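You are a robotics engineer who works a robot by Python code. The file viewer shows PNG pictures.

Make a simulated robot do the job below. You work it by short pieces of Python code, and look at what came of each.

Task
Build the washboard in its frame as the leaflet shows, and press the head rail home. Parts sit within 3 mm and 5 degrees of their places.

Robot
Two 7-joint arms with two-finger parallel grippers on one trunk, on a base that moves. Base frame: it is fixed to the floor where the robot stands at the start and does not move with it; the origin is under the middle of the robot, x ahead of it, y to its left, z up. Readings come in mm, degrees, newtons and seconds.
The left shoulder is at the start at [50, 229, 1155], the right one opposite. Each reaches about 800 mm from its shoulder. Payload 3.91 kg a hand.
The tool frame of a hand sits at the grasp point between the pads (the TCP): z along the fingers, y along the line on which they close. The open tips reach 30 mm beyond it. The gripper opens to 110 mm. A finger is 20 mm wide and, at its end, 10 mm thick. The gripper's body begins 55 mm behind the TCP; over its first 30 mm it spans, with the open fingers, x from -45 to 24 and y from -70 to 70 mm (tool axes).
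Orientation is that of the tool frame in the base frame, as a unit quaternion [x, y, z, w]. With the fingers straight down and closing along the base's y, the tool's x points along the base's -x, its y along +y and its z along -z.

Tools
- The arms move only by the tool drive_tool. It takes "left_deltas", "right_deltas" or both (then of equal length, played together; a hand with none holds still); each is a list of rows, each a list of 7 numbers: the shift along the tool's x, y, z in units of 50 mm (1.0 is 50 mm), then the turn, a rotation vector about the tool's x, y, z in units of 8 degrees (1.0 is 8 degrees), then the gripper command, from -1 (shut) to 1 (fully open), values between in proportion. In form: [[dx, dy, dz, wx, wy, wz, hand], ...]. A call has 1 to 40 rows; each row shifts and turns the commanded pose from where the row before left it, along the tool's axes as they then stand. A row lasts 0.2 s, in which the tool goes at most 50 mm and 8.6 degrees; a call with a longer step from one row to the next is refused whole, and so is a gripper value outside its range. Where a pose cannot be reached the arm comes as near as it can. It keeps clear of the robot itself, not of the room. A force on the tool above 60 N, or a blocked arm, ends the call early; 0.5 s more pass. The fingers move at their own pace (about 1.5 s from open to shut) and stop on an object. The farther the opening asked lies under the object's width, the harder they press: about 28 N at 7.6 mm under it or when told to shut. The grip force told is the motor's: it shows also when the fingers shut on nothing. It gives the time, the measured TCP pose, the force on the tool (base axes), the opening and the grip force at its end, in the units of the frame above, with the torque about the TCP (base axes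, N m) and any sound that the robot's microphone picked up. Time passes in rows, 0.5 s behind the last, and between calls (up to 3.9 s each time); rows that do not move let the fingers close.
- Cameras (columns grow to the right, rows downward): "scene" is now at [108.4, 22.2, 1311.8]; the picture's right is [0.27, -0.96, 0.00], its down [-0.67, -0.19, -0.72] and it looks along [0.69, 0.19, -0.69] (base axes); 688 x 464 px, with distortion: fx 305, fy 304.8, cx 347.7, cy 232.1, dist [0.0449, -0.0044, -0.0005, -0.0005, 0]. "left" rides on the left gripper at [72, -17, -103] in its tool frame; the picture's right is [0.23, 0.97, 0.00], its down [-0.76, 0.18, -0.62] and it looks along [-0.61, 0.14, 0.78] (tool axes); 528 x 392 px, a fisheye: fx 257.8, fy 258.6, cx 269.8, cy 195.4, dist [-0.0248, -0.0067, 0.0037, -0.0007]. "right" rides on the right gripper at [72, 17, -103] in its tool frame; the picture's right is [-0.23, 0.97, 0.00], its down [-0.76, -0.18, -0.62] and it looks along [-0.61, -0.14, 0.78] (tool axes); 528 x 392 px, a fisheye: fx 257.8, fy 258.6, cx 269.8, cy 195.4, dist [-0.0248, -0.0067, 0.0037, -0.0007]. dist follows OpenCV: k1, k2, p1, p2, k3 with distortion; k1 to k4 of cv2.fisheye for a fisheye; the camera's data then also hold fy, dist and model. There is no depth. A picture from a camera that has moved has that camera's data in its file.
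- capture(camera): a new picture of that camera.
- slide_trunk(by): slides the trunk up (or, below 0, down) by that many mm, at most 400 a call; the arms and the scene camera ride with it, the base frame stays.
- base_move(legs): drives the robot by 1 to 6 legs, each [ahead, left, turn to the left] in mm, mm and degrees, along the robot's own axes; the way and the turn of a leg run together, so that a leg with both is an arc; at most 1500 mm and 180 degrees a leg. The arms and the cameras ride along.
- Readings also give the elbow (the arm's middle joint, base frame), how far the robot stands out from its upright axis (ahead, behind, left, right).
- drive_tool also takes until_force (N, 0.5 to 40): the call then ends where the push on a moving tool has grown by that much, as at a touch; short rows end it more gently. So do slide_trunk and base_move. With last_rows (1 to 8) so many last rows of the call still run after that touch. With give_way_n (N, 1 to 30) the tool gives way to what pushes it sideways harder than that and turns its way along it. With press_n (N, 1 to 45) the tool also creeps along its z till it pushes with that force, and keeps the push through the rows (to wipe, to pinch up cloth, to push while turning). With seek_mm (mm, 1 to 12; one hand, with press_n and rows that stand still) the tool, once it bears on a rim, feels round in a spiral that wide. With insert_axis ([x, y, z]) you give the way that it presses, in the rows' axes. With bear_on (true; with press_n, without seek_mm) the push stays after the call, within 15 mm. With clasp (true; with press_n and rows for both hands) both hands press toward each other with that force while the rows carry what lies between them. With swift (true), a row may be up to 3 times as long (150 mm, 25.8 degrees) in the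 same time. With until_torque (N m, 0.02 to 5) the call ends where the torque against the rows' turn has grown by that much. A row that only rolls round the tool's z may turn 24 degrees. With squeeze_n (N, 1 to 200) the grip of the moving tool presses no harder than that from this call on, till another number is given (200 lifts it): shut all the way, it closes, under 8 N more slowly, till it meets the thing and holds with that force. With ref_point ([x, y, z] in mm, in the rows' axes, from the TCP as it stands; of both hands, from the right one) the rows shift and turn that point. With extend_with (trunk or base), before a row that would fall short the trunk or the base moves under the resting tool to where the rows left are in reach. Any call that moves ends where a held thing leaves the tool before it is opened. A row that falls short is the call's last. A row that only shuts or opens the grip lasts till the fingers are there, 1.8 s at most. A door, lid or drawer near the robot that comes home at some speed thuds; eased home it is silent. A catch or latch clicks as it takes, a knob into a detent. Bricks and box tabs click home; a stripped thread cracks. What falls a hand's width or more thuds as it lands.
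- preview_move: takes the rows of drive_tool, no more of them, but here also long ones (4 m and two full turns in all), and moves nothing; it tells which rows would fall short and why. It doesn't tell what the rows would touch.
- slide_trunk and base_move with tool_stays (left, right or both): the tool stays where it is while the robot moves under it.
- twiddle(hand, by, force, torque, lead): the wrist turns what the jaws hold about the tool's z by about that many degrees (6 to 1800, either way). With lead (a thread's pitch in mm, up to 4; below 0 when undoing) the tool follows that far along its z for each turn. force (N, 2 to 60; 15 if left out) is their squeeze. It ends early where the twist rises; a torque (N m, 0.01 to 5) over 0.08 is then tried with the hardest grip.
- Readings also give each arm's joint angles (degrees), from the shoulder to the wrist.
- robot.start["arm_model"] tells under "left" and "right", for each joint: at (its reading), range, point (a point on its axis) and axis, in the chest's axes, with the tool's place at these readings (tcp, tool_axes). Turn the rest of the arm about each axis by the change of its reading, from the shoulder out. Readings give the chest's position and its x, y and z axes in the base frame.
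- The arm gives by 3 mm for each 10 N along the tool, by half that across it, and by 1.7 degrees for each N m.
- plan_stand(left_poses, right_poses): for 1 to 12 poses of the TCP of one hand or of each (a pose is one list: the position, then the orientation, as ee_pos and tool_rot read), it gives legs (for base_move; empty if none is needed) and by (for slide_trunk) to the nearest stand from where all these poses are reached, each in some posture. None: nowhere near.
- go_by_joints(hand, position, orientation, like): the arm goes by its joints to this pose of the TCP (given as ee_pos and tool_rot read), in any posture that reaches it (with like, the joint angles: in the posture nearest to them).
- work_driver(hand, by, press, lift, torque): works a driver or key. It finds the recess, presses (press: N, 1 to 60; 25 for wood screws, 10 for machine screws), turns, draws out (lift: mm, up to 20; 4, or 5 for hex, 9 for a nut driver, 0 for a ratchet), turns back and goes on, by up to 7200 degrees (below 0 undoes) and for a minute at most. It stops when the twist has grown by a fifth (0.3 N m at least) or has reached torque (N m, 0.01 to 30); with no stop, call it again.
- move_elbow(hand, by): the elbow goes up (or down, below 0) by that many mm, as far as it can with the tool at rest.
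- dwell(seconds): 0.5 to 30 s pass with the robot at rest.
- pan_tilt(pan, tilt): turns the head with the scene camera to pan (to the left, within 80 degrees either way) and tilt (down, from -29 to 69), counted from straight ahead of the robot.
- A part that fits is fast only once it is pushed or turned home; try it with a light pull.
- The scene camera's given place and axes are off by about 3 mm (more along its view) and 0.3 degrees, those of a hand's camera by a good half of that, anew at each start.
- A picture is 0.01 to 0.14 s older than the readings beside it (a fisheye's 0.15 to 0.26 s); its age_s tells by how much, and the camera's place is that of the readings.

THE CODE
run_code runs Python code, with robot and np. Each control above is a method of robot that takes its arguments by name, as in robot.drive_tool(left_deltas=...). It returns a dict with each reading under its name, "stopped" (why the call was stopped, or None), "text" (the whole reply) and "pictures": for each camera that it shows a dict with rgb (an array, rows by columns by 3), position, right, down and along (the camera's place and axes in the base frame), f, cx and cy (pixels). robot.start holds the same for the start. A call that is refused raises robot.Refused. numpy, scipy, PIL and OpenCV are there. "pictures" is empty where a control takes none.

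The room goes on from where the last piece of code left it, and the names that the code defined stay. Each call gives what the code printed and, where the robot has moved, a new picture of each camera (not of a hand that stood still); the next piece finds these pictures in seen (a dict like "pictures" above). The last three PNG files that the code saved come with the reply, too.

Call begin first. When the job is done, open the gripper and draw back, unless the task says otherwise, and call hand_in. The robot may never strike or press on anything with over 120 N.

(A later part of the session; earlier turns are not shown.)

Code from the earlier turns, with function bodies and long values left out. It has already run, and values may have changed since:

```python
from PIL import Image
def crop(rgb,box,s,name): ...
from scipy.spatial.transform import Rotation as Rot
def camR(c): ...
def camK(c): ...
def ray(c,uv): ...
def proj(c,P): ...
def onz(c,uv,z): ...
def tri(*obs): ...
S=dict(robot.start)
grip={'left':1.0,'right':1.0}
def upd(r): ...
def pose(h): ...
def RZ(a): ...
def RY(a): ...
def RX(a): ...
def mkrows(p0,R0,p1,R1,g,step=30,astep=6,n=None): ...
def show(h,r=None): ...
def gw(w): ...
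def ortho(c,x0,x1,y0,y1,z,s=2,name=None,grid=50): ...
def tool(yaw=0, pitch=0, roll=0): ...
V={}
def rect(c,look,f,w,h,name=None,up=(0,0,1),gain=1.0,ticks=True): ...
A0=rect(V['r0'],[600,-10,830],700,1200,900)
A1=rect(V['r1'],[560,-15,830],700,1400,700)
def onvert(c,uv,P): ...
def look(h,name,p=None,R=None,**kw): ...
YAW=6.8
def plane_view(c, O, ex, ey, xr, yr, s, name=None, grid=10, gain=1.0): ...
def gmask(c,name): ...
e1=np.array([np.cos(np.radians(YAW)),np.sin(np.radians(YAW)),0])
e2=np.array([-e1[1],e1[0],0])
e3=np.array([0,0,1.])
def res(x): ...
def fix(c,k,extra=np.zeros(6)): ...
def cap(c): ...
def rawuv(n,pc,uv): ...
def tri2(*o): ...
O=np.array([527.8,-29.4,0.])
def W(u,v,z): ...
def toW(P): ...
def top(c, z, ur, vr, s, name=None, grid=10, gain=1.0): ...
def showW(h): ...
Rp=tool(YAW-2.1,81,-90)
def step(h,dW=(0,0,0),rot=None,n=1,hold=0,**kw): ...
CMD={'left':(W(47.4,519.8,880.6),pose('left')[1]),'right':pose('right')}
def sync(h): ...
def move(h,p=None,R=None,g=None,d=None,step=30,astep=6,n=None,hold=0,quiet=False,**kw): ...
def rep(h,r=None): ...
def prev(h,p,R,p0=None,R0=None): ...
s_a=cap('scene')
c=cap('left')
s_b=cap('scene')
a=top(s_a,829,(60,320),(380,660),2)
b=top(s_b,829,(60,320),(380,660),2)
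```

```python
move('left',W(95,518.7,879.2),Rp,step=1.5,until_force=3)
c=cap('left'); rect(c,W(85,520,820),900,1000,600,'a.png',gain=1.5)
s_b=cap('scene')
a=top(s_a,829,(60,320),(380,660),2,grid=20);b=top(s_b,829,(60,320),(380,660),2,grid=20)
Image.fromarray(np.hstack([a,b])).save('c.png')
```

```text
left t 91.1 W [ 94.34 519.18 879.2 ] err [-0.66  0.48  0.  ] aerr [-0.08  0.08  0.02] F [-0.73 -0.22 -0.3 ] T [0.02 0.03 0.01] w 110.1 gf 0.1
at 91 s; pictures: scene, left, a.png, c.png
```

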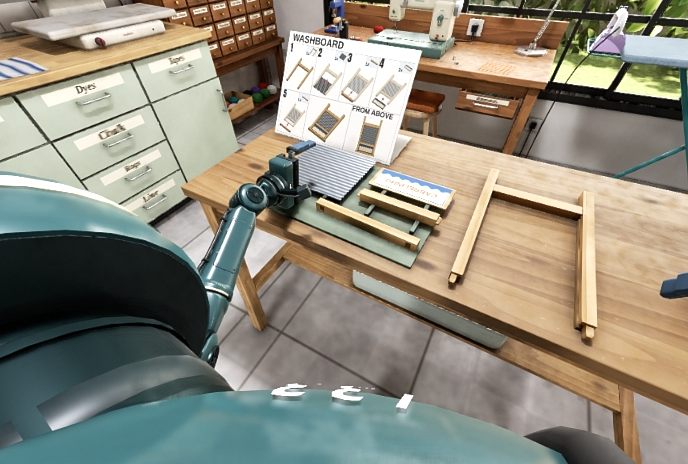

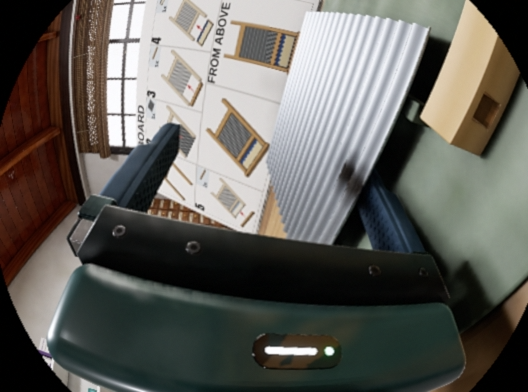

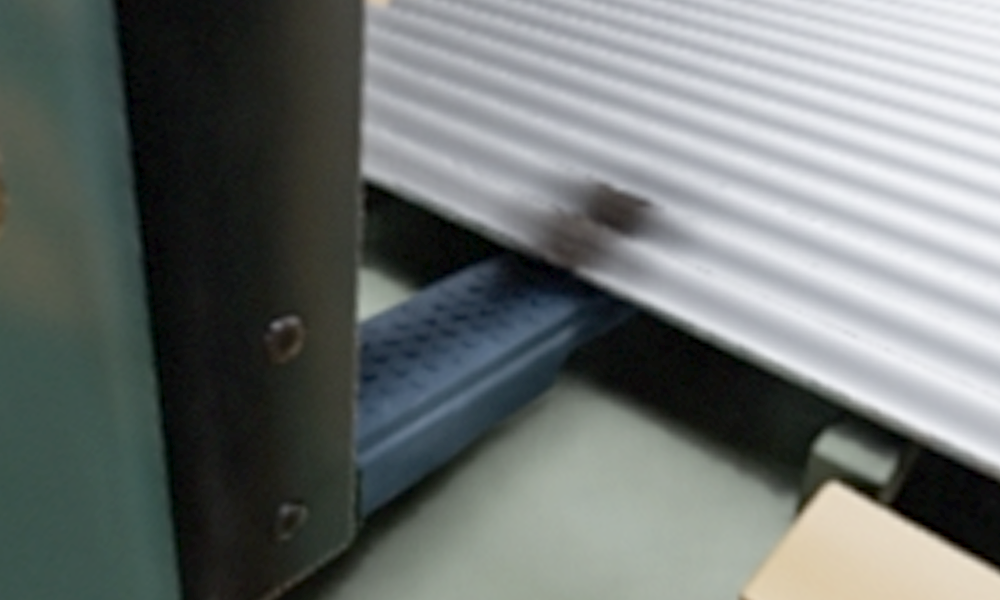

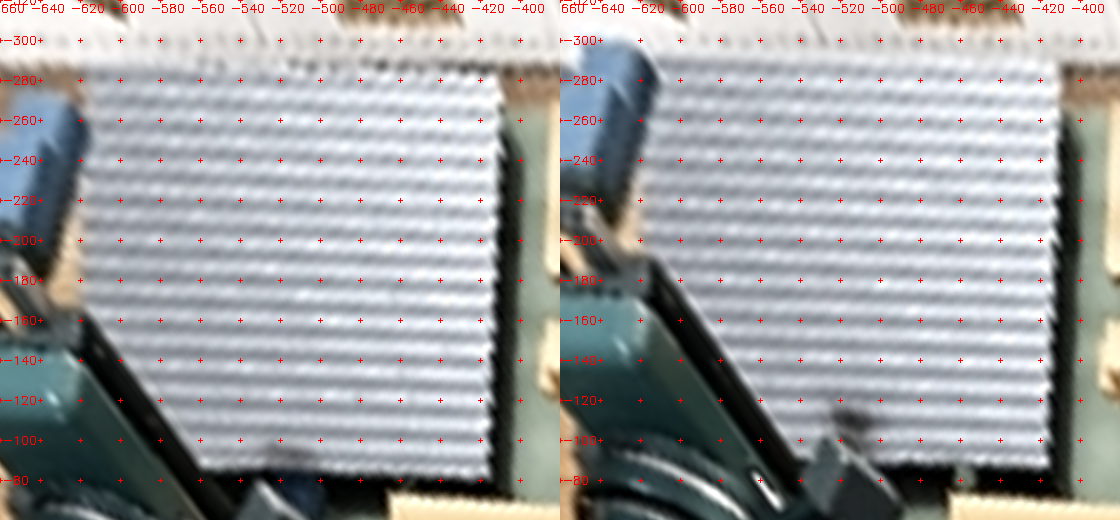

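```python
def path(h,wps,**kw):
    rows=[];p0,R0=CMD[h]
    for p,R,g in wps:
        rows+=mkrows(p0,R0,p,R,g,n=1);p0,R0=np.array(p,float),R
    r=upd(robot.drive_tool(**{h+'_deltas':rows},**kw))
    if r['stopped'] or 'out of reach' in r['text']: sync(h)
    else: CMD[h]=(p0,R0); grip[h]=g
    rep(h,r); return r
wps=[]
for s in np.linspace(0,1,19)[1:]:
    w=110-s*94; th=9+6*max(0,(s-0.15)/0.85)
    al=np.arcsin((879.2-s*1.2-w/2*np.cos(np.radians(th))-5*np.sin(np.radians(th))-824)/194)
    ue=284-194*np.cos(al); u=ue-5*np.cos(np.radians(th))+w/2*np.sin(np.radians(th))+1.0*(1-s)
    wps.append((W(u,518.7,879.2-s*1.2),tool(YAW-2.1,90-th,-90),gw(w)))
print([toW(w[0])[0].round(1) for w in wps])
path('left',wps)
c=cap('left'); p,R=pose('left'); rect(c,p+R.apply([0,0,30]),700,1000,700,'a.png',gain=1.5);
```

```text
[np.float64(94.2), np.float64(93.8), np.float64(93.5), np.float64(93.5), np.float64(93.4), np.float64(93.4), np.float64(93.3), np.float64(93.3), np.float64(93.2), np.float64(93.1), np.float64(93.1), np.float64(93.0), np.float64(92.9), np.float64(92.9), np.float64(92.8), np.float64(92.7), np.float64(92.6), np.float64(92.5)]
left t 95.5 W [ 92.75 517.66 875.9 ] err [ 0.22 -1.04 -2.1 ] aerr [-0.2   0.21 -0.16] F [ 0.76 -0.39 -1.6 ] T [0. 0. 0.] w 15.9 gf 0.4
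at 96 s; pictures: scene, left, a.png
```

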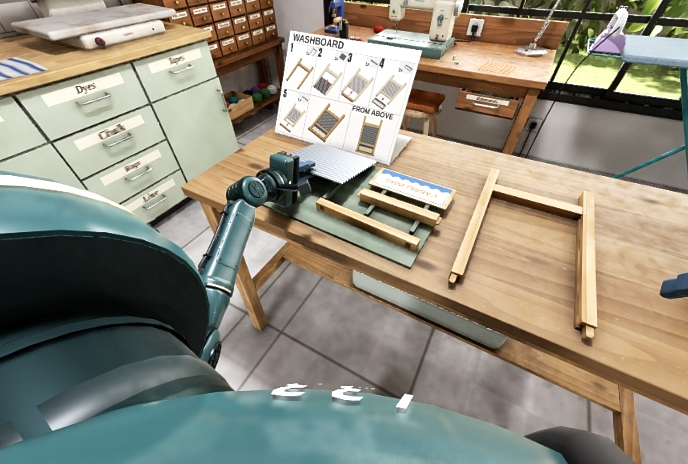

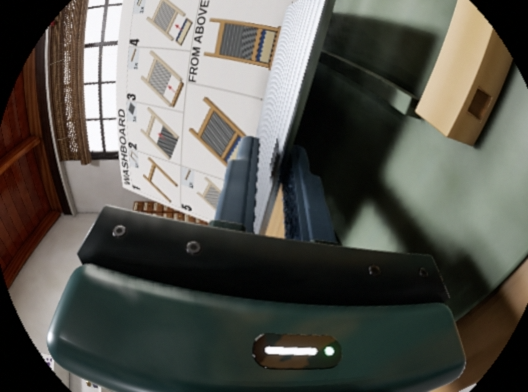

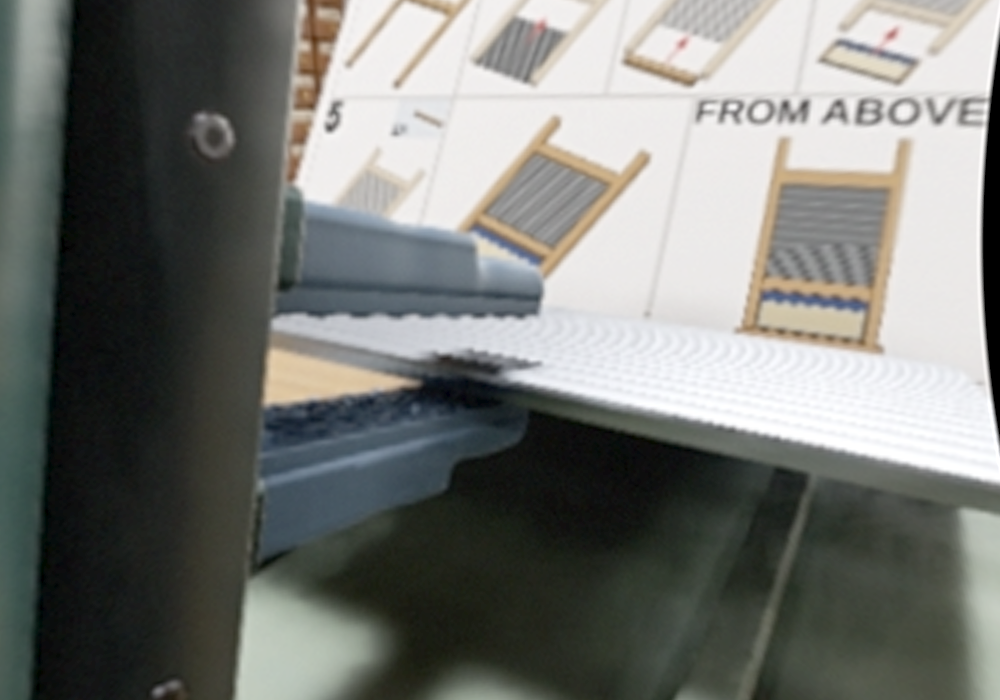

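```python
p,R=CMD['left']
path('left',[(p,R,gw(w)) for w in (12,9,6,3,0,0,0)])
c=cap('left'); p,R=pose('left')
plane_view(c,p+R.apply([12,0,0]),R.apply([0,0,1]),R.apply([0,1,0]),(-40,80),(-30,30),8,'a.png',gain=1.6);
upd(robot.dwell(seconds=1)); rep('left')
```

```text
left t 97.3 W [ 93.28 518.8  877.1 ] err [ 0.76  0.1  -0.9 ] aerr [ 0.   -0.17 -0.19] F [ 0.26 -0.33 -0.3 ] T [-0.04 -0.02  0.02] w 5.7 gf 28.0
left t 98.3 W [ 93.28 518.8  877.1 ] err [ 0.76  0.1  -0.9 ] aerr [ 0.   -0.17 -0.19] F [ 0.7  -0.08  0.7 ] T [-0.06  0.02 -0.02] w 5.7 gf 28.0
at 98 s; pictures: scene, left, a.png
```

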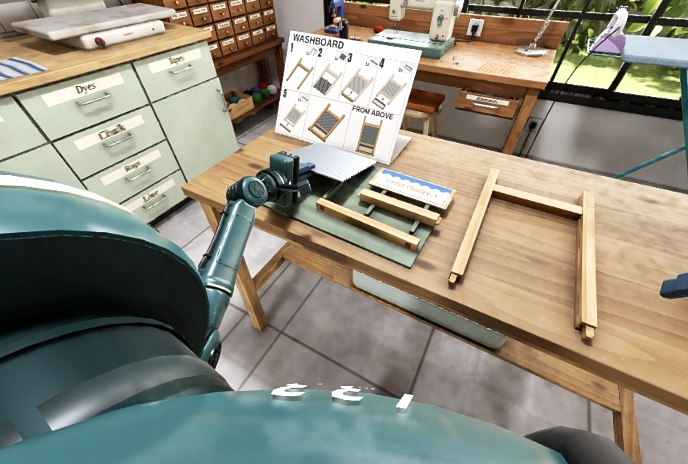

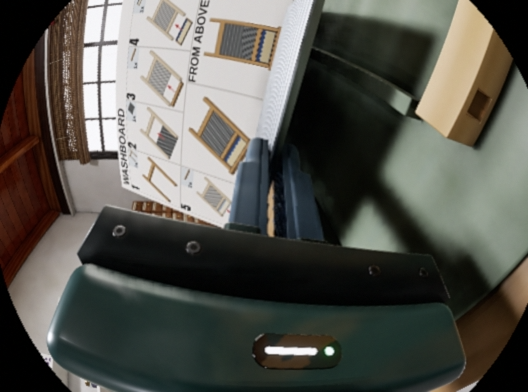

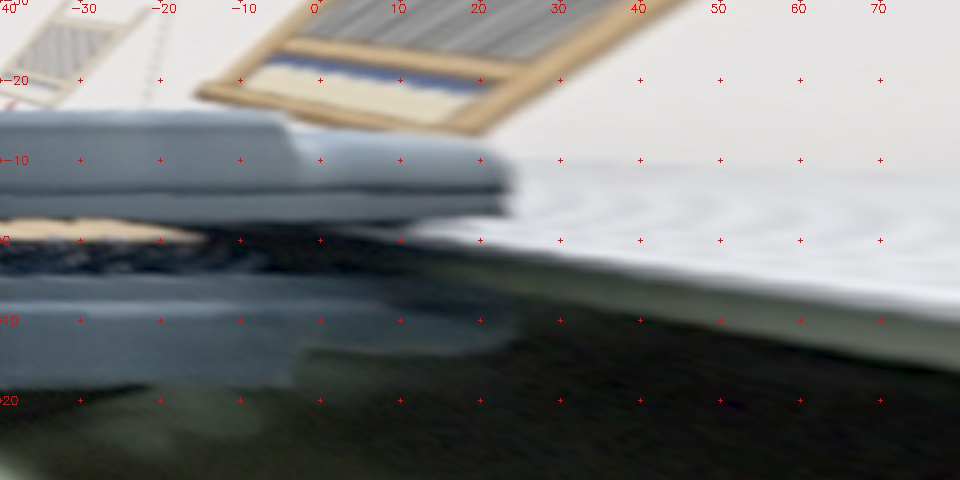

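```python
Rlev=tool(YAW-2.1,90,-90)
move('left',W(85,518.7,895),tool(YAW-2.1,80,-90),n=8,hold=4)
c=cap('left'); la=c
move('left',W(70,518.7,930),Rlev,n=10,hold=5)
c=cap('left')
Image.fromarray(np.hstack([la['rgb'],c['rgb']])).save('a.png')
```

```text
left t 101.2 W [ 85.47 519.13 894.7 ] err [ 0.47  0.43 -0.3 ] aerr [-0.06  0.11 -0.21] F [-0.43  0.65 -2.5 ] T [0.   0.29 0.03] w 5.7 gf 27.9
left t 104.3 W [ 70.84 518.06 929.4 ] err [ 0.84 -0.64 -0.6 ] aerr [-0.17  0.07 -0.06] F [ 0.63  0.23 -2.8 ] T [-0.05  0.28  0.05] w 5.7 gf 28.7
at 104 s; pictures: scene, left, a.png
```

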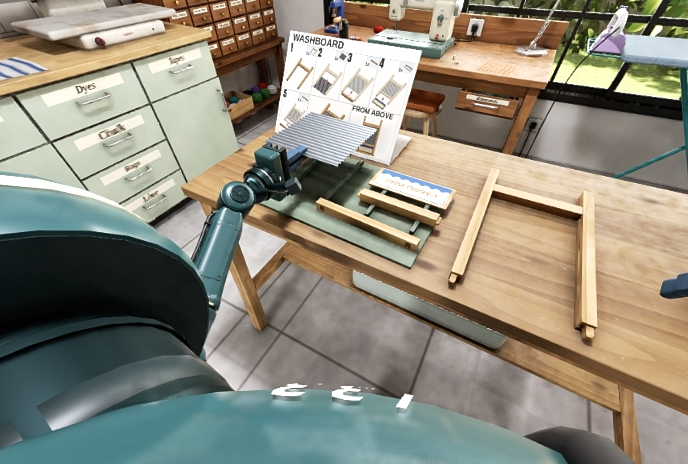

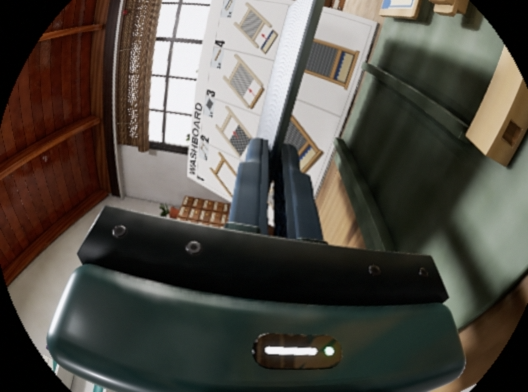

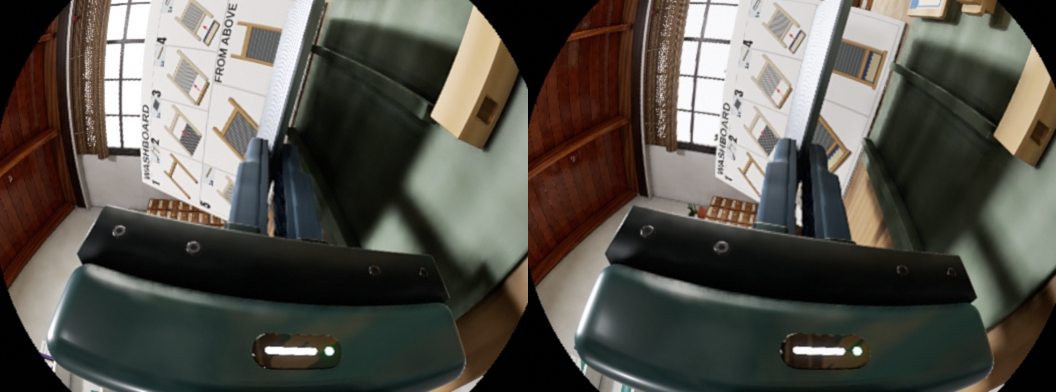

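```python
Rb=tool(0,-45,100)
prev('right',[200,-560,1000],Rb)
move('right',[200,-560,1000],Rb)
print(S['right_joint angles'],S['right_elbow'])
c=cap('right'); rect(c,[-500,-300,0],330,900,700,'a.png')
for n,pc,uv in [('r1',A1,(900,606)),('r1',A1,(1300,603)),('r0',A0,(800,748)),('r0',A0,(1150,735))]:
    cc,u_=rawuv(n,pc,uv); print(toW(onz(cc,u_,801.5)))
```

```text
right hand would fall short: row 12, 13, 14, 15, 16 (row 12: joint 3, 6 at its end (1 is at the shoulder); short by 24.0 mm and 6.0 degrees; another posture of the arm reaches the last pose; with extend_with the robot looks for a place from which the rows are in reach)
right t 107.8 W [-292.24 -389.24 1006.4 ] err [0. 0. 0.] aerr [0. 0. 0.] F [ 0.27 -0.23  0.3 ] T [-0.03 -0.07  0.02] w 110.3 gf 0.1
   > right hand out of reach, approached as far as the arm can: row 15 (row 15: joint 3, 6 at its end (1 is at the shoulder); short by 7.0 mm and 2.0 degrees)
[144.5, 83.3, -144.4, 116.3, -86.7, 115.7, -84.1] [90.9, -536.3, 1184.0]
[-43.99 -38.54 801.5 ]
[ -45.82 -139.27  801.5 ]
[-44.02 -56.43 801.5 ]
[ -45.88 -183.78  801.5 ]
at 108 s; pictures: scene, right, a.png
```

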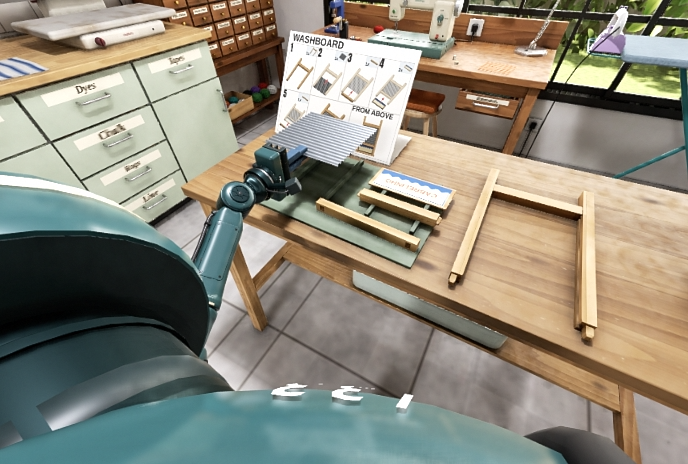

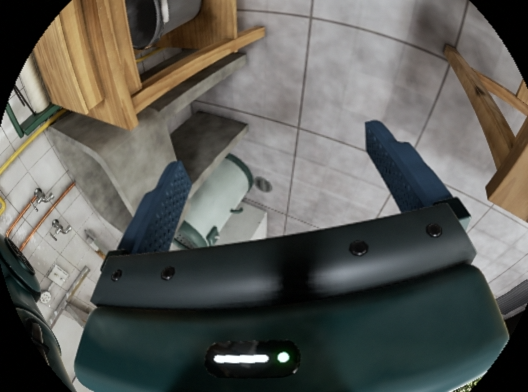

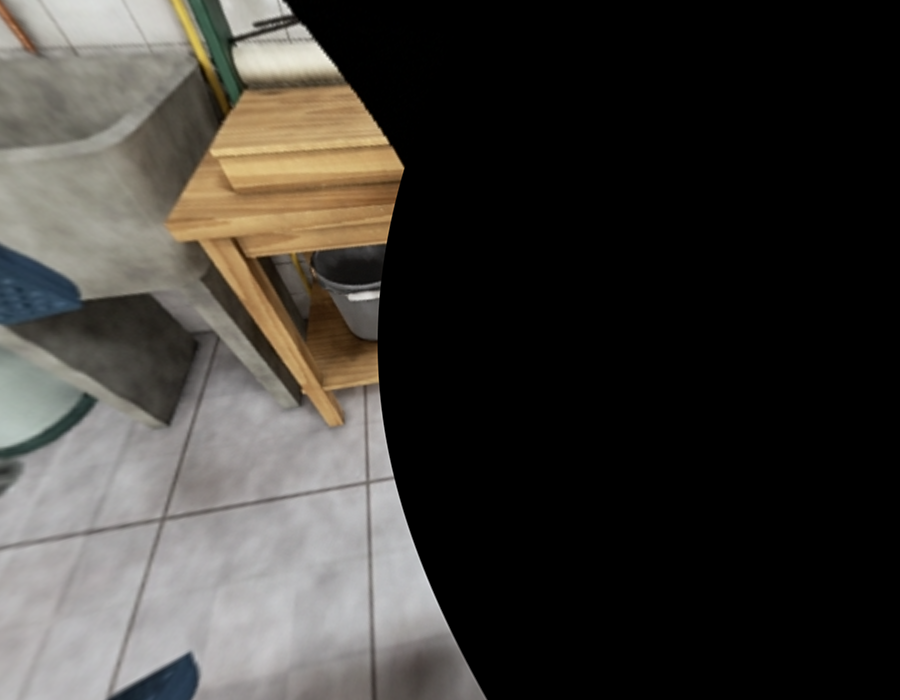

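```python
pc=rect(c,[-500,-300,0],330,900,700)
foot=onz(pc,(338,425),0); print('leg foot',foot,toW(foot))
print('sink feet',onz(pc,(295,405),0),onz(pc,(165,425),0))
t=onvert(pc,(205,240),foot); print('leg top',t)
for z in (t[2]+30,):
    print('corner',onz(pc,(167,224),z),toW(onz(pc,(167,224),z)),'edge',onz(pc,(390,198),z),toW(onz(pc,(390,198),z)))
print(S['stands out'],c['position'])
move('right',[230,-480,1010],tool(0,-20,150))
c2=cap('right'); pc2=rect(c2,[-700,-200,300],330,900,700,'a.png')
```

```text
leg foot [-198.5  -714.01    0.  ] [-802.25 -593.8     0.  ]
sink feet [-287.76 -881.19    0.  ] [ -239.05 -1319.62     0.  ]
leg top [-189.09 -726.59  756.92]
corner [-190.66 -768.15  786.92] [-800.88 -648.48  786.92] edge [-245.63 -420.41  786.92] [-814.28 -296.68  786.92]
[567.0, 295.0, 534.0, 599.0] [ 308.95 -354.17 1084.95]
right t 108.5 W [-292.72 -388.98 1005.9 ] err [0. 0. 0.] aerr [0. 0. 0.] F [-0.22 -0.17 -0.4 ] T [-0.04  0.02 -0.02] w 110.3 gf 0.1
   > right hand out of reach, approached as far as the arm can: row 1 (row 1: joint 3, 6 at its end (1 is at the shoulder); short by 4.0 mm and 3.0 degrees)
at 108 s; pictures: scene, a.png
```

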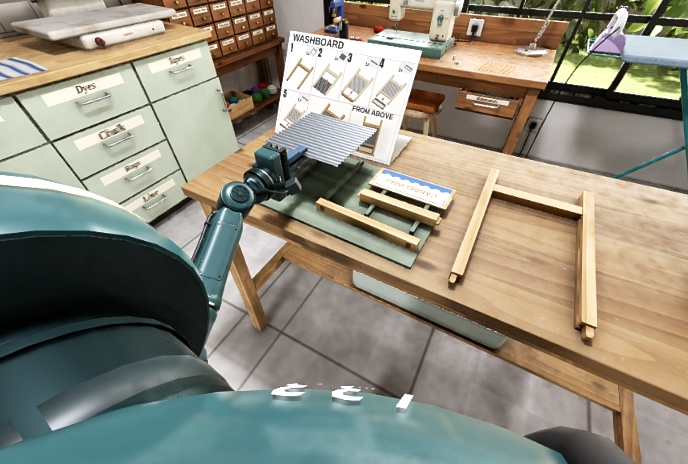

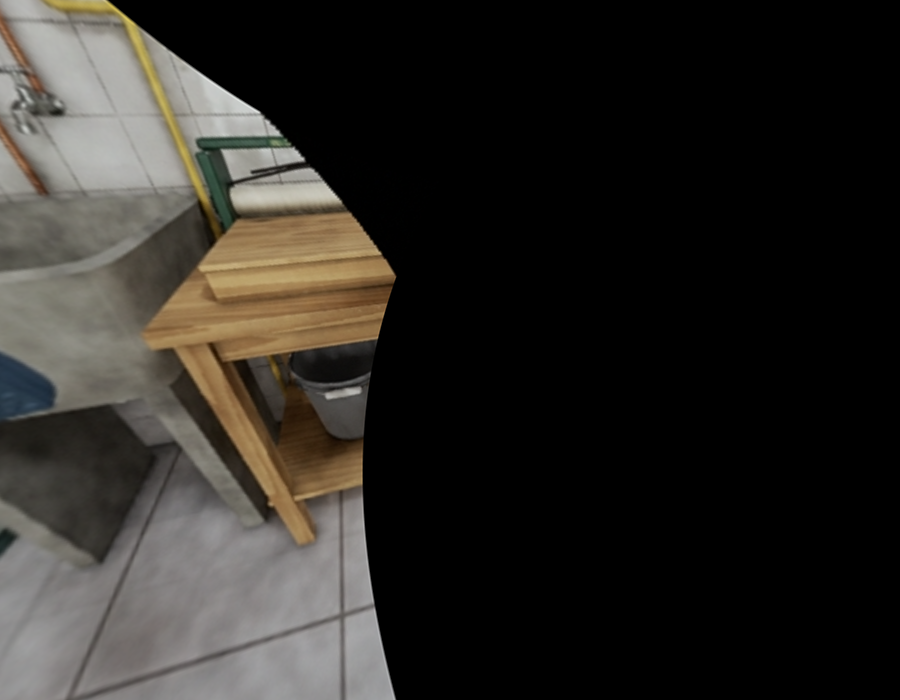

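```python
V['back']=c2
move('right',[330,-330,1020],tool(0,-10,70))
c3=cap('right')
move('right',[400,-330,1030],tool(YAW,20,0))
print(S['right_joint angles'],S['right_elbow'])
upd(robot.pan_tilt(pan=-60,tilt=62)); upd(robot.dwell(seconds=0.6)); s5=cap('scene')
top(s5,0,(-1100,200),(-1300,400),0.7,'a.png',100)
top(c3,0,(-1100,200),(-1300,400),0.7,'b.png',100)
Image.fromarray(c3['rgb']).save('c.png')
```

```text
right t 110.0 W [-229.9  -276.02 1020.9 ] err [ 2.1  -0.96  0.9 ] aerr [ 0.03  0.21 -0.06] F [-1.05 -0.38  0.3 ] T [-0.   -0.02  0.02] w 110.3 gf 0.0
right t 113.2 W [-159.79 -283.47 1030.  ] err [ 2.7  -0.12  0.  ] aerr [ 0.2  -0.09 -0.01] F [-0.61 -0.03  0.2 ] T [0.   0.   0.03] w 110.3 gf 0.0
[126.1, 81.2, -117.7, 126.2, -93.2, 77.4, -141.7] [106.4, -531.2, 1187.6]
at 116 s; pictures: scene, right, a.png, b.png, c.png
```

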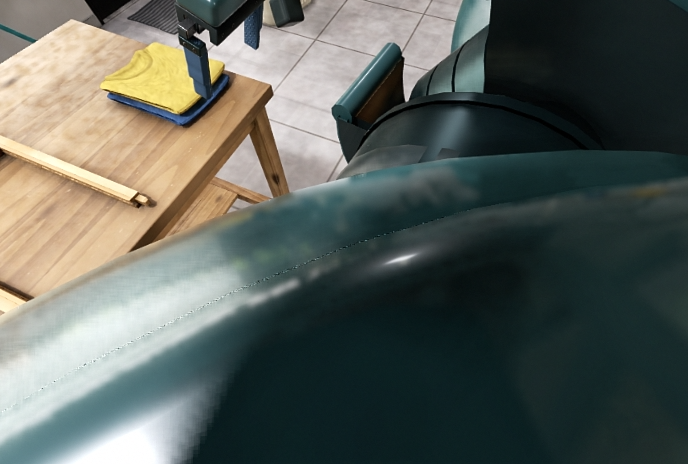

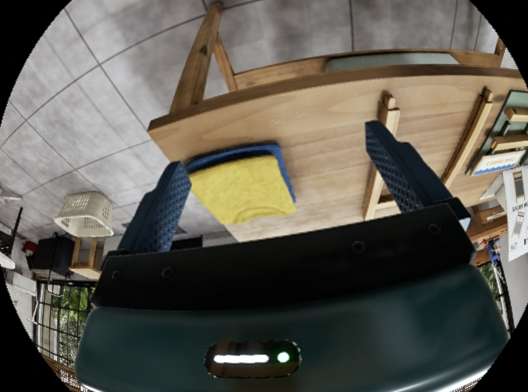

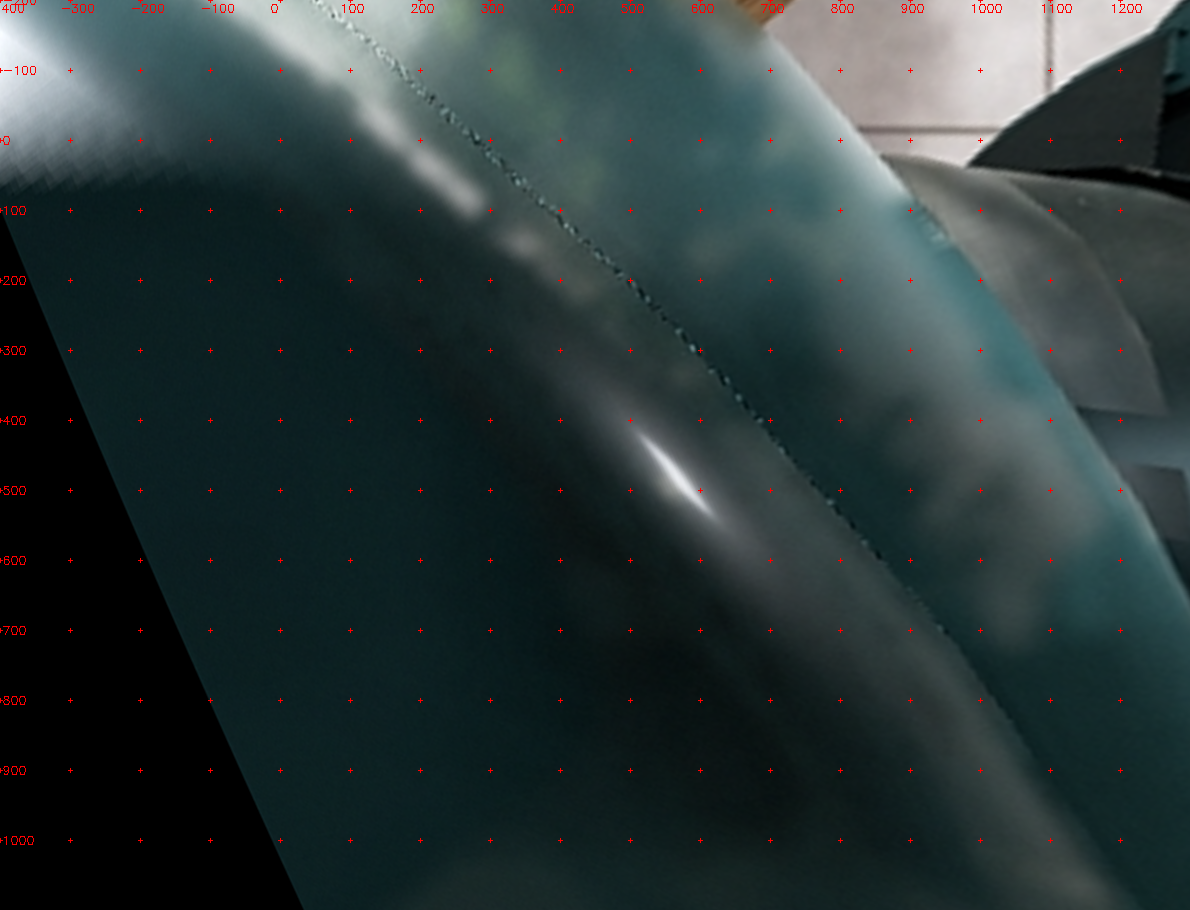

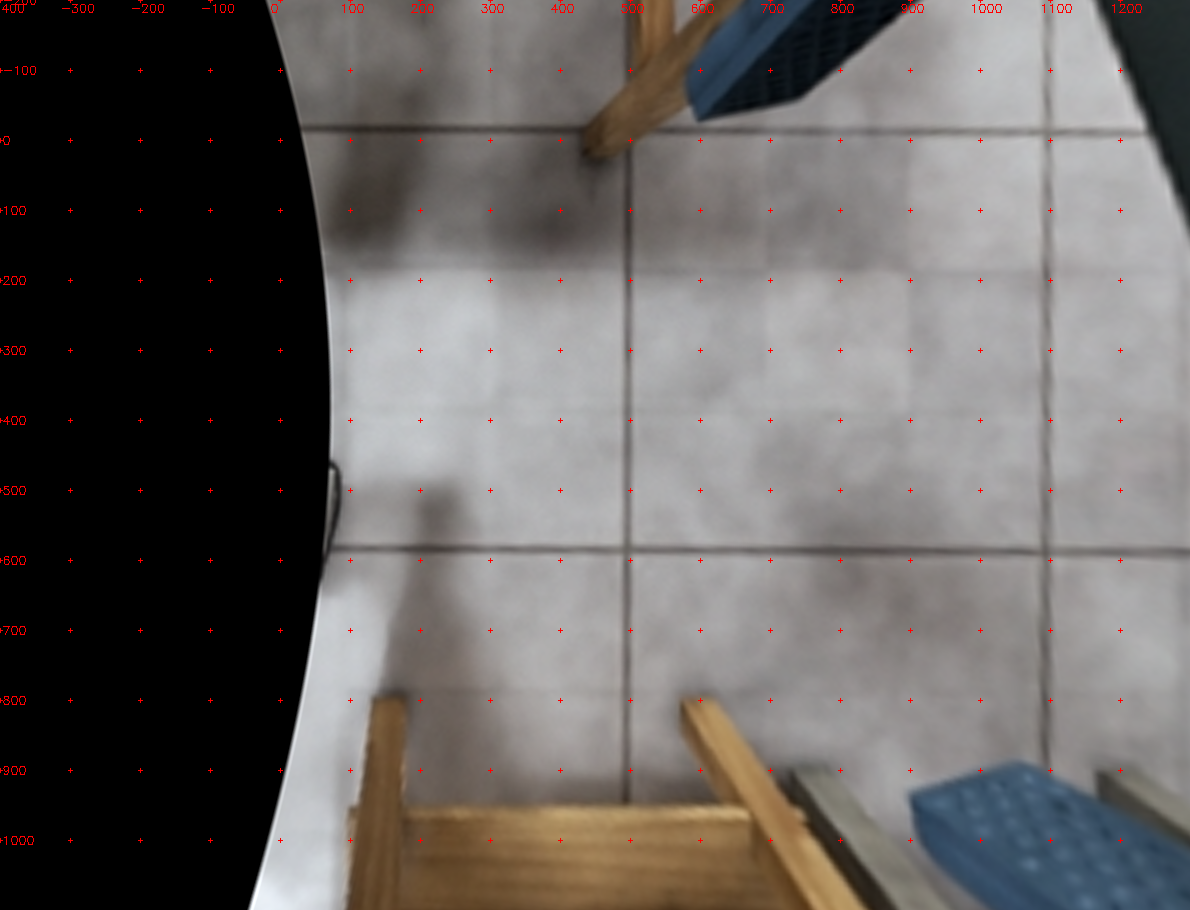

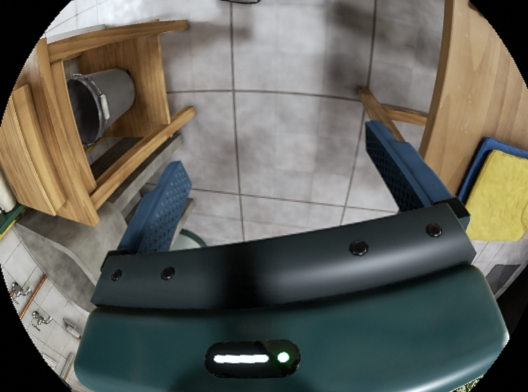

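```python
move('right',[330,-200,1030],tool(-25,-28,0))
upd(robot.dwell(seconds=0.5))
c4=cap('right')
top(c4,0,(-1100,100),(-600,700),0.7,'b.png',100)
print(toW(c4['position']),S['stands out'],S['robot x, y, heading'],S['chest position'])
print(toW(onz(c3,(95,226),787)),toW(onz(c3,(40,38),787)))
```

```text
right t 118.3 W [-214.65 -146.42 1030.7 ] err [ 1.96 -0.44  0.7 ] aerr [ 0.26  0.28 -0.17] F [-0.08  0.21  0.2 ] T [ 0.04 -0.05  0.  ] w 110.3 gf 0.1
[-219.82 -127.35 1155.99] [567.0, 295.0, 534.0, 540.0] [-1.1, -5.2, 0.1] [0.3, 0.9, 1156.7]
[-785.54 -648.16  787.  ] [-769.37 -115.79  787.  ]
at 119 s; pictures: scene, right, b.png
```

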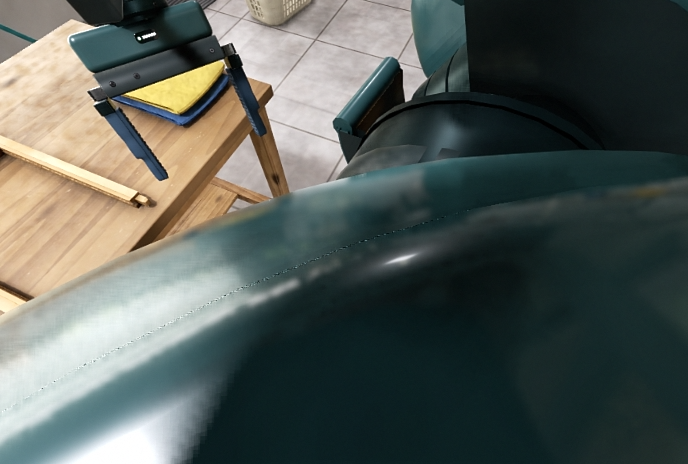

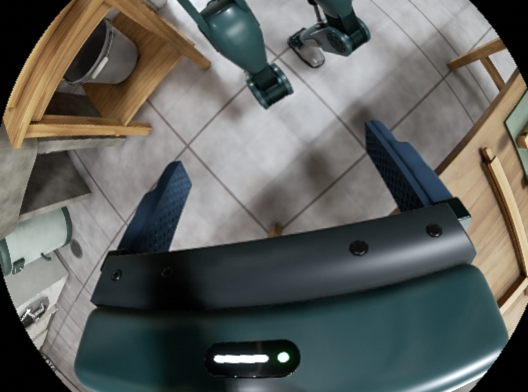

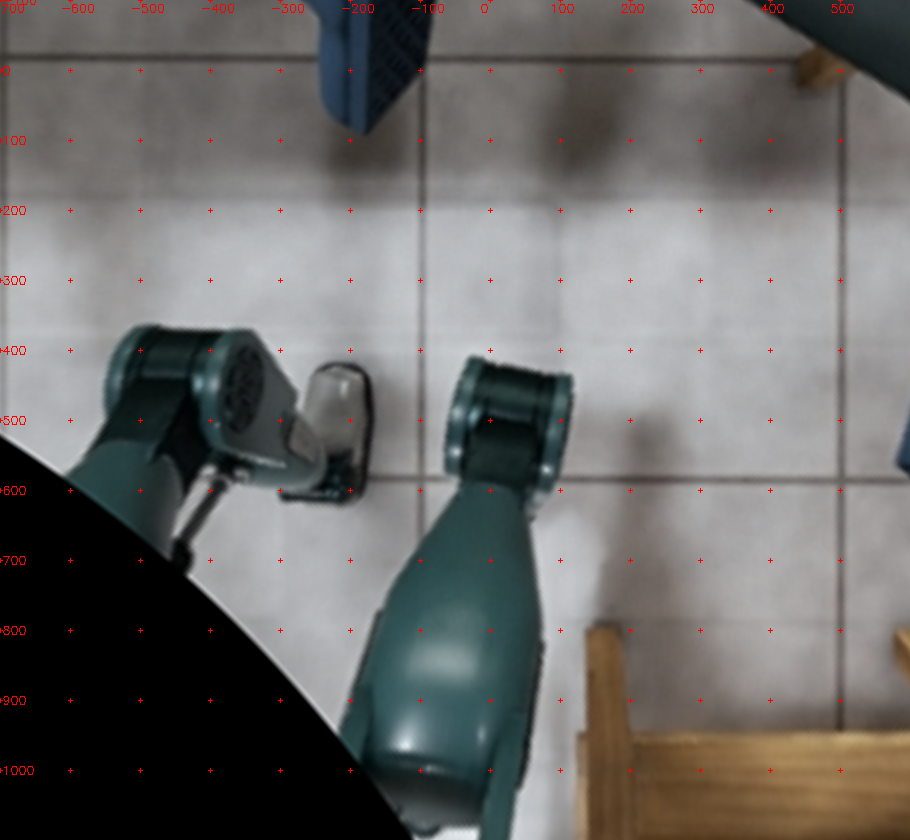

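```python
move('right',[380,-300,1030],tool(YAW,20,0))
move('left',W(-90,450,970),tool(0,90,-90),step=15)
print(S['left_joint angles'],S['left_elbow'])
upd(robot.pan_tilt(pan=20,tilt=45))
def base(legs,**kw):
    r=upd(robot.base_move(legs=legs,**kw)); sync('left'); sync('right')
    print('robot',S['robot x, y, heading'],'chestW',toW(S['chest position']),'out',S['stands out'],'stop',r['stopped'])
    rep('left',r); rep('right'); return r
base([[100,11,0],[0,0,6.5]])
```

```text
right t 121.3 W [-176.29 -252.1  1029.3 ] err [ 2.51 -0.9  -0.7 ] aerr [ 0.21  0.14 -0.01] F [ 0.69 -0.99 -0.6 ] T [-0.01 -0.01  0.02] w 110.3 gf 0.1
left t 124.2 W [-90.63 449.39 971.1 ] err [-0.63 -0.61  1.1 ] aerr [0.25 0.2  0.23] F [-0.5   0.06 -3.2 ] T [0.02 0.27 0.03] w 5.7 gf 27.9
[-23.4, 6.9, 38.3, 130.3, 70.3, -34.3, 46.2] [-60.5, 277.3, 869.2]
robot [98.4, 14.7, 6.7] chestW [-423.37   91.27 1154.2 ] out [415.0, 295.0, 458.0, 596.0] stop None
left t 127.9 W [-35.32 495.17 969.8 ] err [0. 0. 0.] aerr [0. 0. 0.] F [ 0.54  0.34 -2.6 ] T [-0.02  0.3   0.05] w 5.7 gf 28.7
right t 127.9 W [ -42.34 -212.38 1029.4 ] err [0. 0. 0.] aerr [0. 0. 0.] F [ 0.09  0.79 -0.5 ] T [0.01 0.01 0.03] w 110.3 gf 0.1
at 128 s; pictures: scene, right, left
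```

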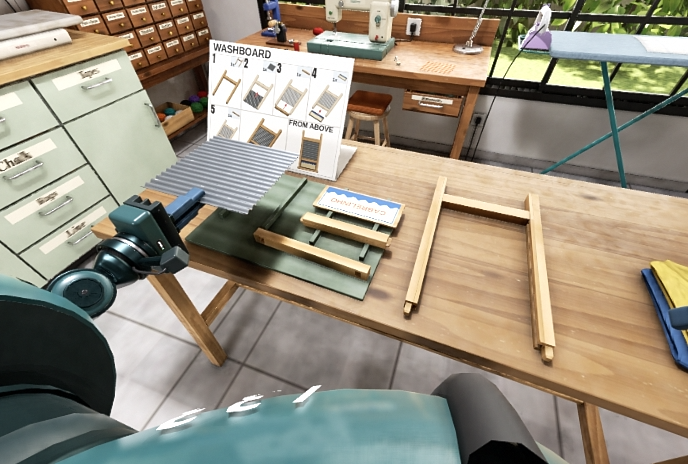

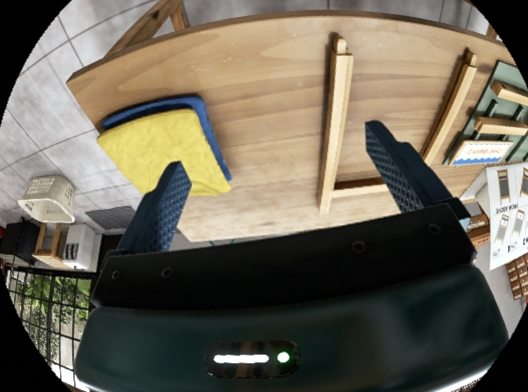

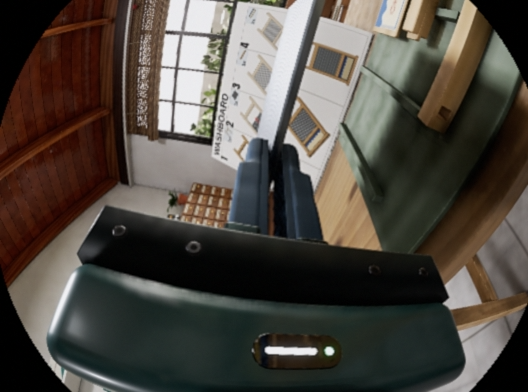

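```python
Rins=tool(6.45,90,-90)
def prevpath(h,wps):
    rows=[];p0,R0=CMD[h]
    for p,R in wps:
        rows+=mkrows(p0,R0,p,R,grip[h],45,8);p0,R0=np.array(p,float),R
    print(len(rows),robot.preview_move(**{h+'_deltas':rows})['text'])
for off in (280,330,380,430):
    print(off,end=' '); prevpath('left',[(W(-240,91+off,970),Rins),(W(-240,91+off,814),Rins),(W(-75,91+off,814),Rins)])
```

```text
280 14 left hand would fall short: row 3, 4, 5, 6 (row 3: joint 4 at its end (1 is at the shoulder); short by 11.0 mm and 0.0 degrees; another posture of the arm reaches the last pose; with extend_with the robot looks for a place from which the rows are in reach)
330 13 left hand would fall short: row 4, 5 (row 4: the arm would meet the robot's body; short by 42.0 mm and 0.0 degrees; another posture of the arm reaches the last pose; with extend_with the robot looks for a place from which the rows are in reach)
380 13 every row is in reach
430 13 every row is in reach
at 128 s; pictures: scene
```

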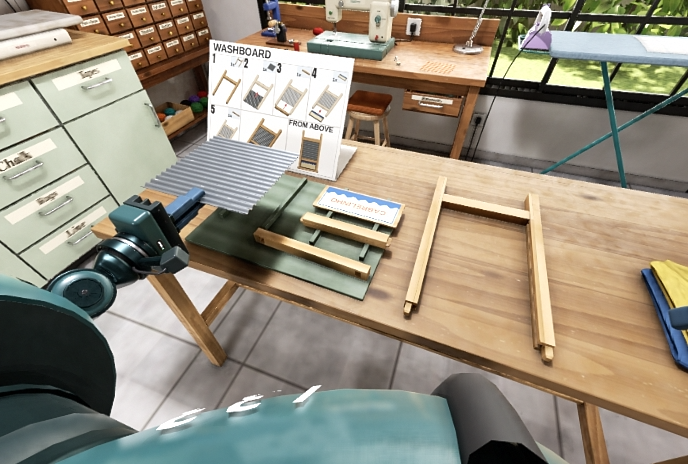

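```python
base([[0,-490,0]])
upd(robot.pan_tilt(pan=45,tilt=52))
print(S['left_joint angles'],S['left_elbow'])
```

```text
robot [157.3, -483.6, 6.6] chestW [-423.17 -405.35 1155.8 ] out [415.0, 295.0, 458.0, 597.0] stop None
left t 132.6 W [-38.32   1.25 969.5 ] err [0. 0. 0.] aerr [0. 0. 0.] F [ 0.6  -0.07 -1.9 ] T [-0.04  0.27  0.03] w 5.7 gf 27.8
right t 132.6 W [ -41.57 -706.75 1029.1 ] err [0. 0. 0.] aerr [0. 0. 0.] F [-0.26 -0.47  0.  ] T [ 0.01 -0.    0.01] w 110.3 gf 0.0
[-23.4, 7.1, 38.3, 130.1, 70.6, -34.2, 45.9] [65.3, -212.9, 869.4]
at 134 s; pictures: scene, right, left
```

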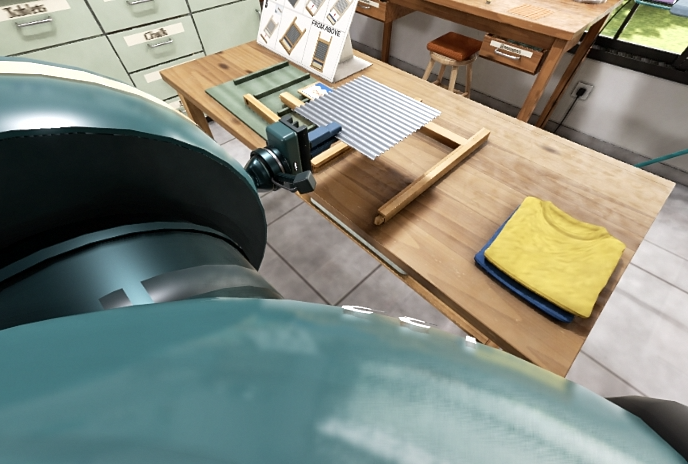

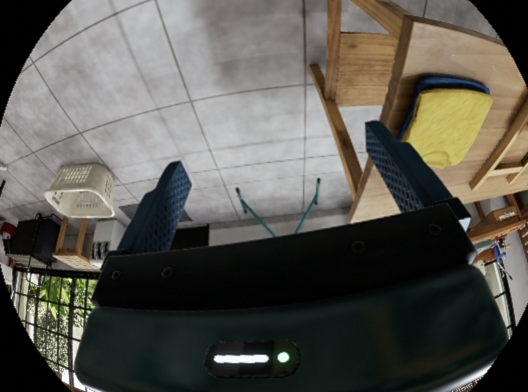

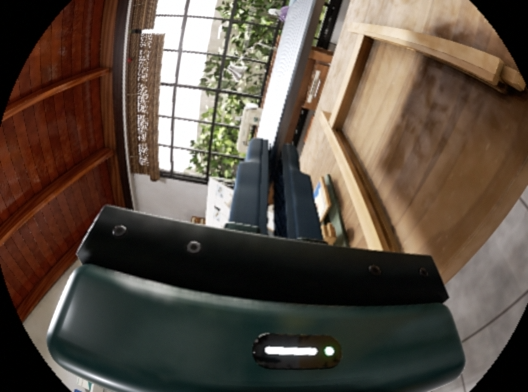

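```python
move('left',W(-245,0,950),Rins,step=15)
print(S['left_joint angles'],toW(S['left_elbow']))
move('left',W(-245,0,830),Rins,step=12)
print(S['left_joint angles'],toW(S['left_elbow']),S['chest position'])
Robs=tool(YAW+80,25,0)
prev('right',W(-20,-100,1000),Robs)
```

```text
left t 137.2 W [-247.53    0.11  951.  ] err [-2.53  0.11  1.  ] aerr [0.18 0.05 0.03] F [ 1.03 -0.63 -2.7 ] T [-0.02  0.28 -0.02] w 5.7 gf 27.8
[-56.3, -14.1, 57.7, 133.4, 130.9, -50.2, -3.0] [-623.16 -236.28  976.2 ]
left t 139.5 W [-246.1     0.24  829.7 ] err [-1.1   0.24 -0.3 ] aerr [-0.29 -0.04  0.14] F [ 0.62  0.13 -2.9 ] T [-0.    0.31 -0.01] w 5.7 gf 28.3
[-53.2, -8.2, 43.6, 111.8, 140.4, -51.6, -28.2] [-612.89 -205.07  957.1 ] [155.3, -482.7, 1154.2]
right hand would fall short: row 14 (row 14: joint 2, 7 at its end (1 is at the shoulder); short by 23.0 mm and 4.0 degrees; no clear posture reaches the last pose from here; it does with the base 71.0 mm ahead and 71.0 to the left; it does with the tool turned by [11.0, 9.0, 4.0] degrees about the base axes; with extend_with the robot looks for a place from which the rows are in reach)
at 139 s; pictures: scene, left
```

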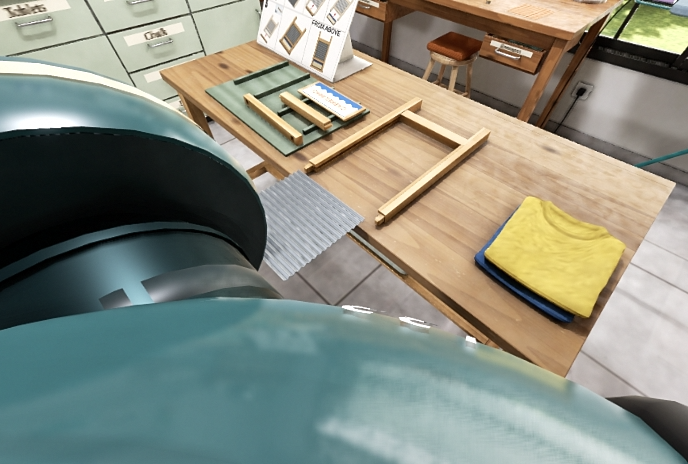

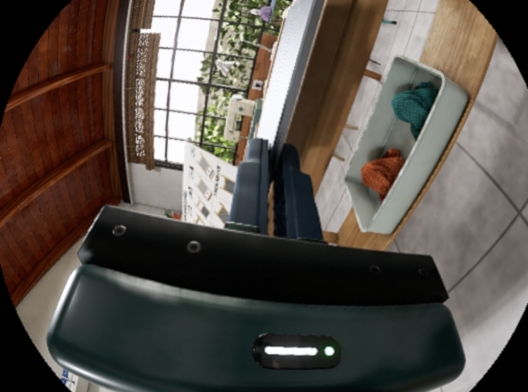

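```python
print(S['right_joint angles'])
for p,R in [(W(-30,-110,980),tool(YAW+60,35,0)),(W(-30,-100,960),tool(YAW+75,40,0)),(W(-20,-140,900),tool(YAW+70,55,0))]:
    prev('right',p,R)
```

```text
[127.8, 79.6, -118.3, 132.4, -93.2, 78.0, -134.2]
every row is in reach
every row is in reach
every row is in reach
at 139 s; pictures: scene
```

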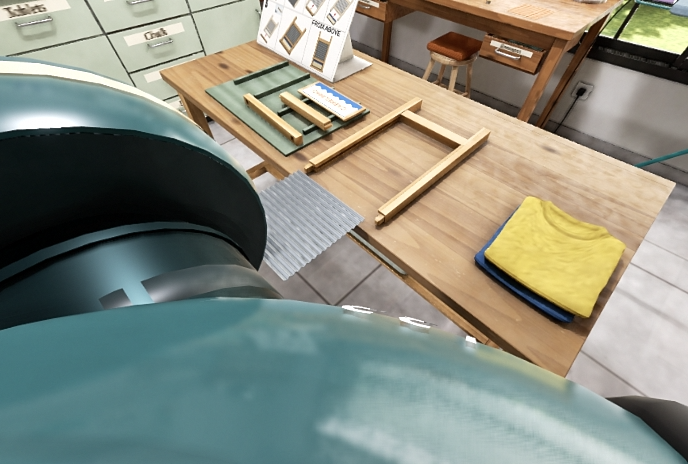

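```python
look('right','q0',W(-30,-80,970),tool(YAW+70,32,0))
print(S['right_joint angles'],toW(S['right_elbow']),S['chest position']); rep('left')
look('right','q1',W(-40,-110,900),tool(YAW+70,56,0))
print(S['right_joint angles'],toW(S['right_elbow']),S['chest position']); rep('left')
top(V['q0'],829,(-260,60),(-160,160),3.5,'a.png',20)
Q1=rect(V['q1'],W(-60,-60,820),600,1300,700,'b.png',gain=1.2)
print(toW(V['q0']['position']),toW(V['q1']['position']))
```

```text
right t 144.2 W [-29.75 -99.17 972.6 ] err [0. 0. 0.] aerr [0. 0. 0.] F [-0.6  -0.83 -0.3 ] T [-0.   -0.02  0.01] w 110.3 gf 0.1
   > right hand out of reach, approached as far as the arm can: row 21 (row 21: joint 2 at its end (1 is at the shoulder); short by 21.0 mm and 2.0 degrees)
[86.9, -23.5, -90.5, 64.7, -105.2, 59.9, -156.3] [ -97.47 -493.93 1136.7 ] [154.7, -481.9, 1152.4]
left t 144.8 W [-246.72    1.83  829.9 ] err [-1.72  1.83 -0.1 ] aerr [-0.29 -0.04  0.14] F [ 0.04  0.3  -2.  ] T [-0.    0.3  -0.03] w 5.7 gf 27.7
right t 146.3 W [ -41.69 -111.45  900.2 ] err [-1.69 -1.45  0.2 ] aerr [0.17 0.04 0.08] F [-0.21 -0.88  0.  ] T [ 0.03  0.02 -0.02] w 110.3 gf 0.0
[70.7, -10.7, -98.5, 81.1, -144.9, 34.8, -134.2] [ -90.5 -556.3 1053.8] [154.7, -481.9, 1152.4]
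left t 146.9 W [-246.62    1.81  829.8 ] err [-1.62  1.81 -0.2 ] aerr [-0.29 -0.04  0.14] F [ 0.13  0.29 -3.  ] T [-0.03  0.27  0.  ] w 5.7 gf 28.0
[ -87.8  -200.36 1021.79] [ -98.31 -224.34  897.36]
at 147 s; pictures: scene, right, a.png, b.png
```

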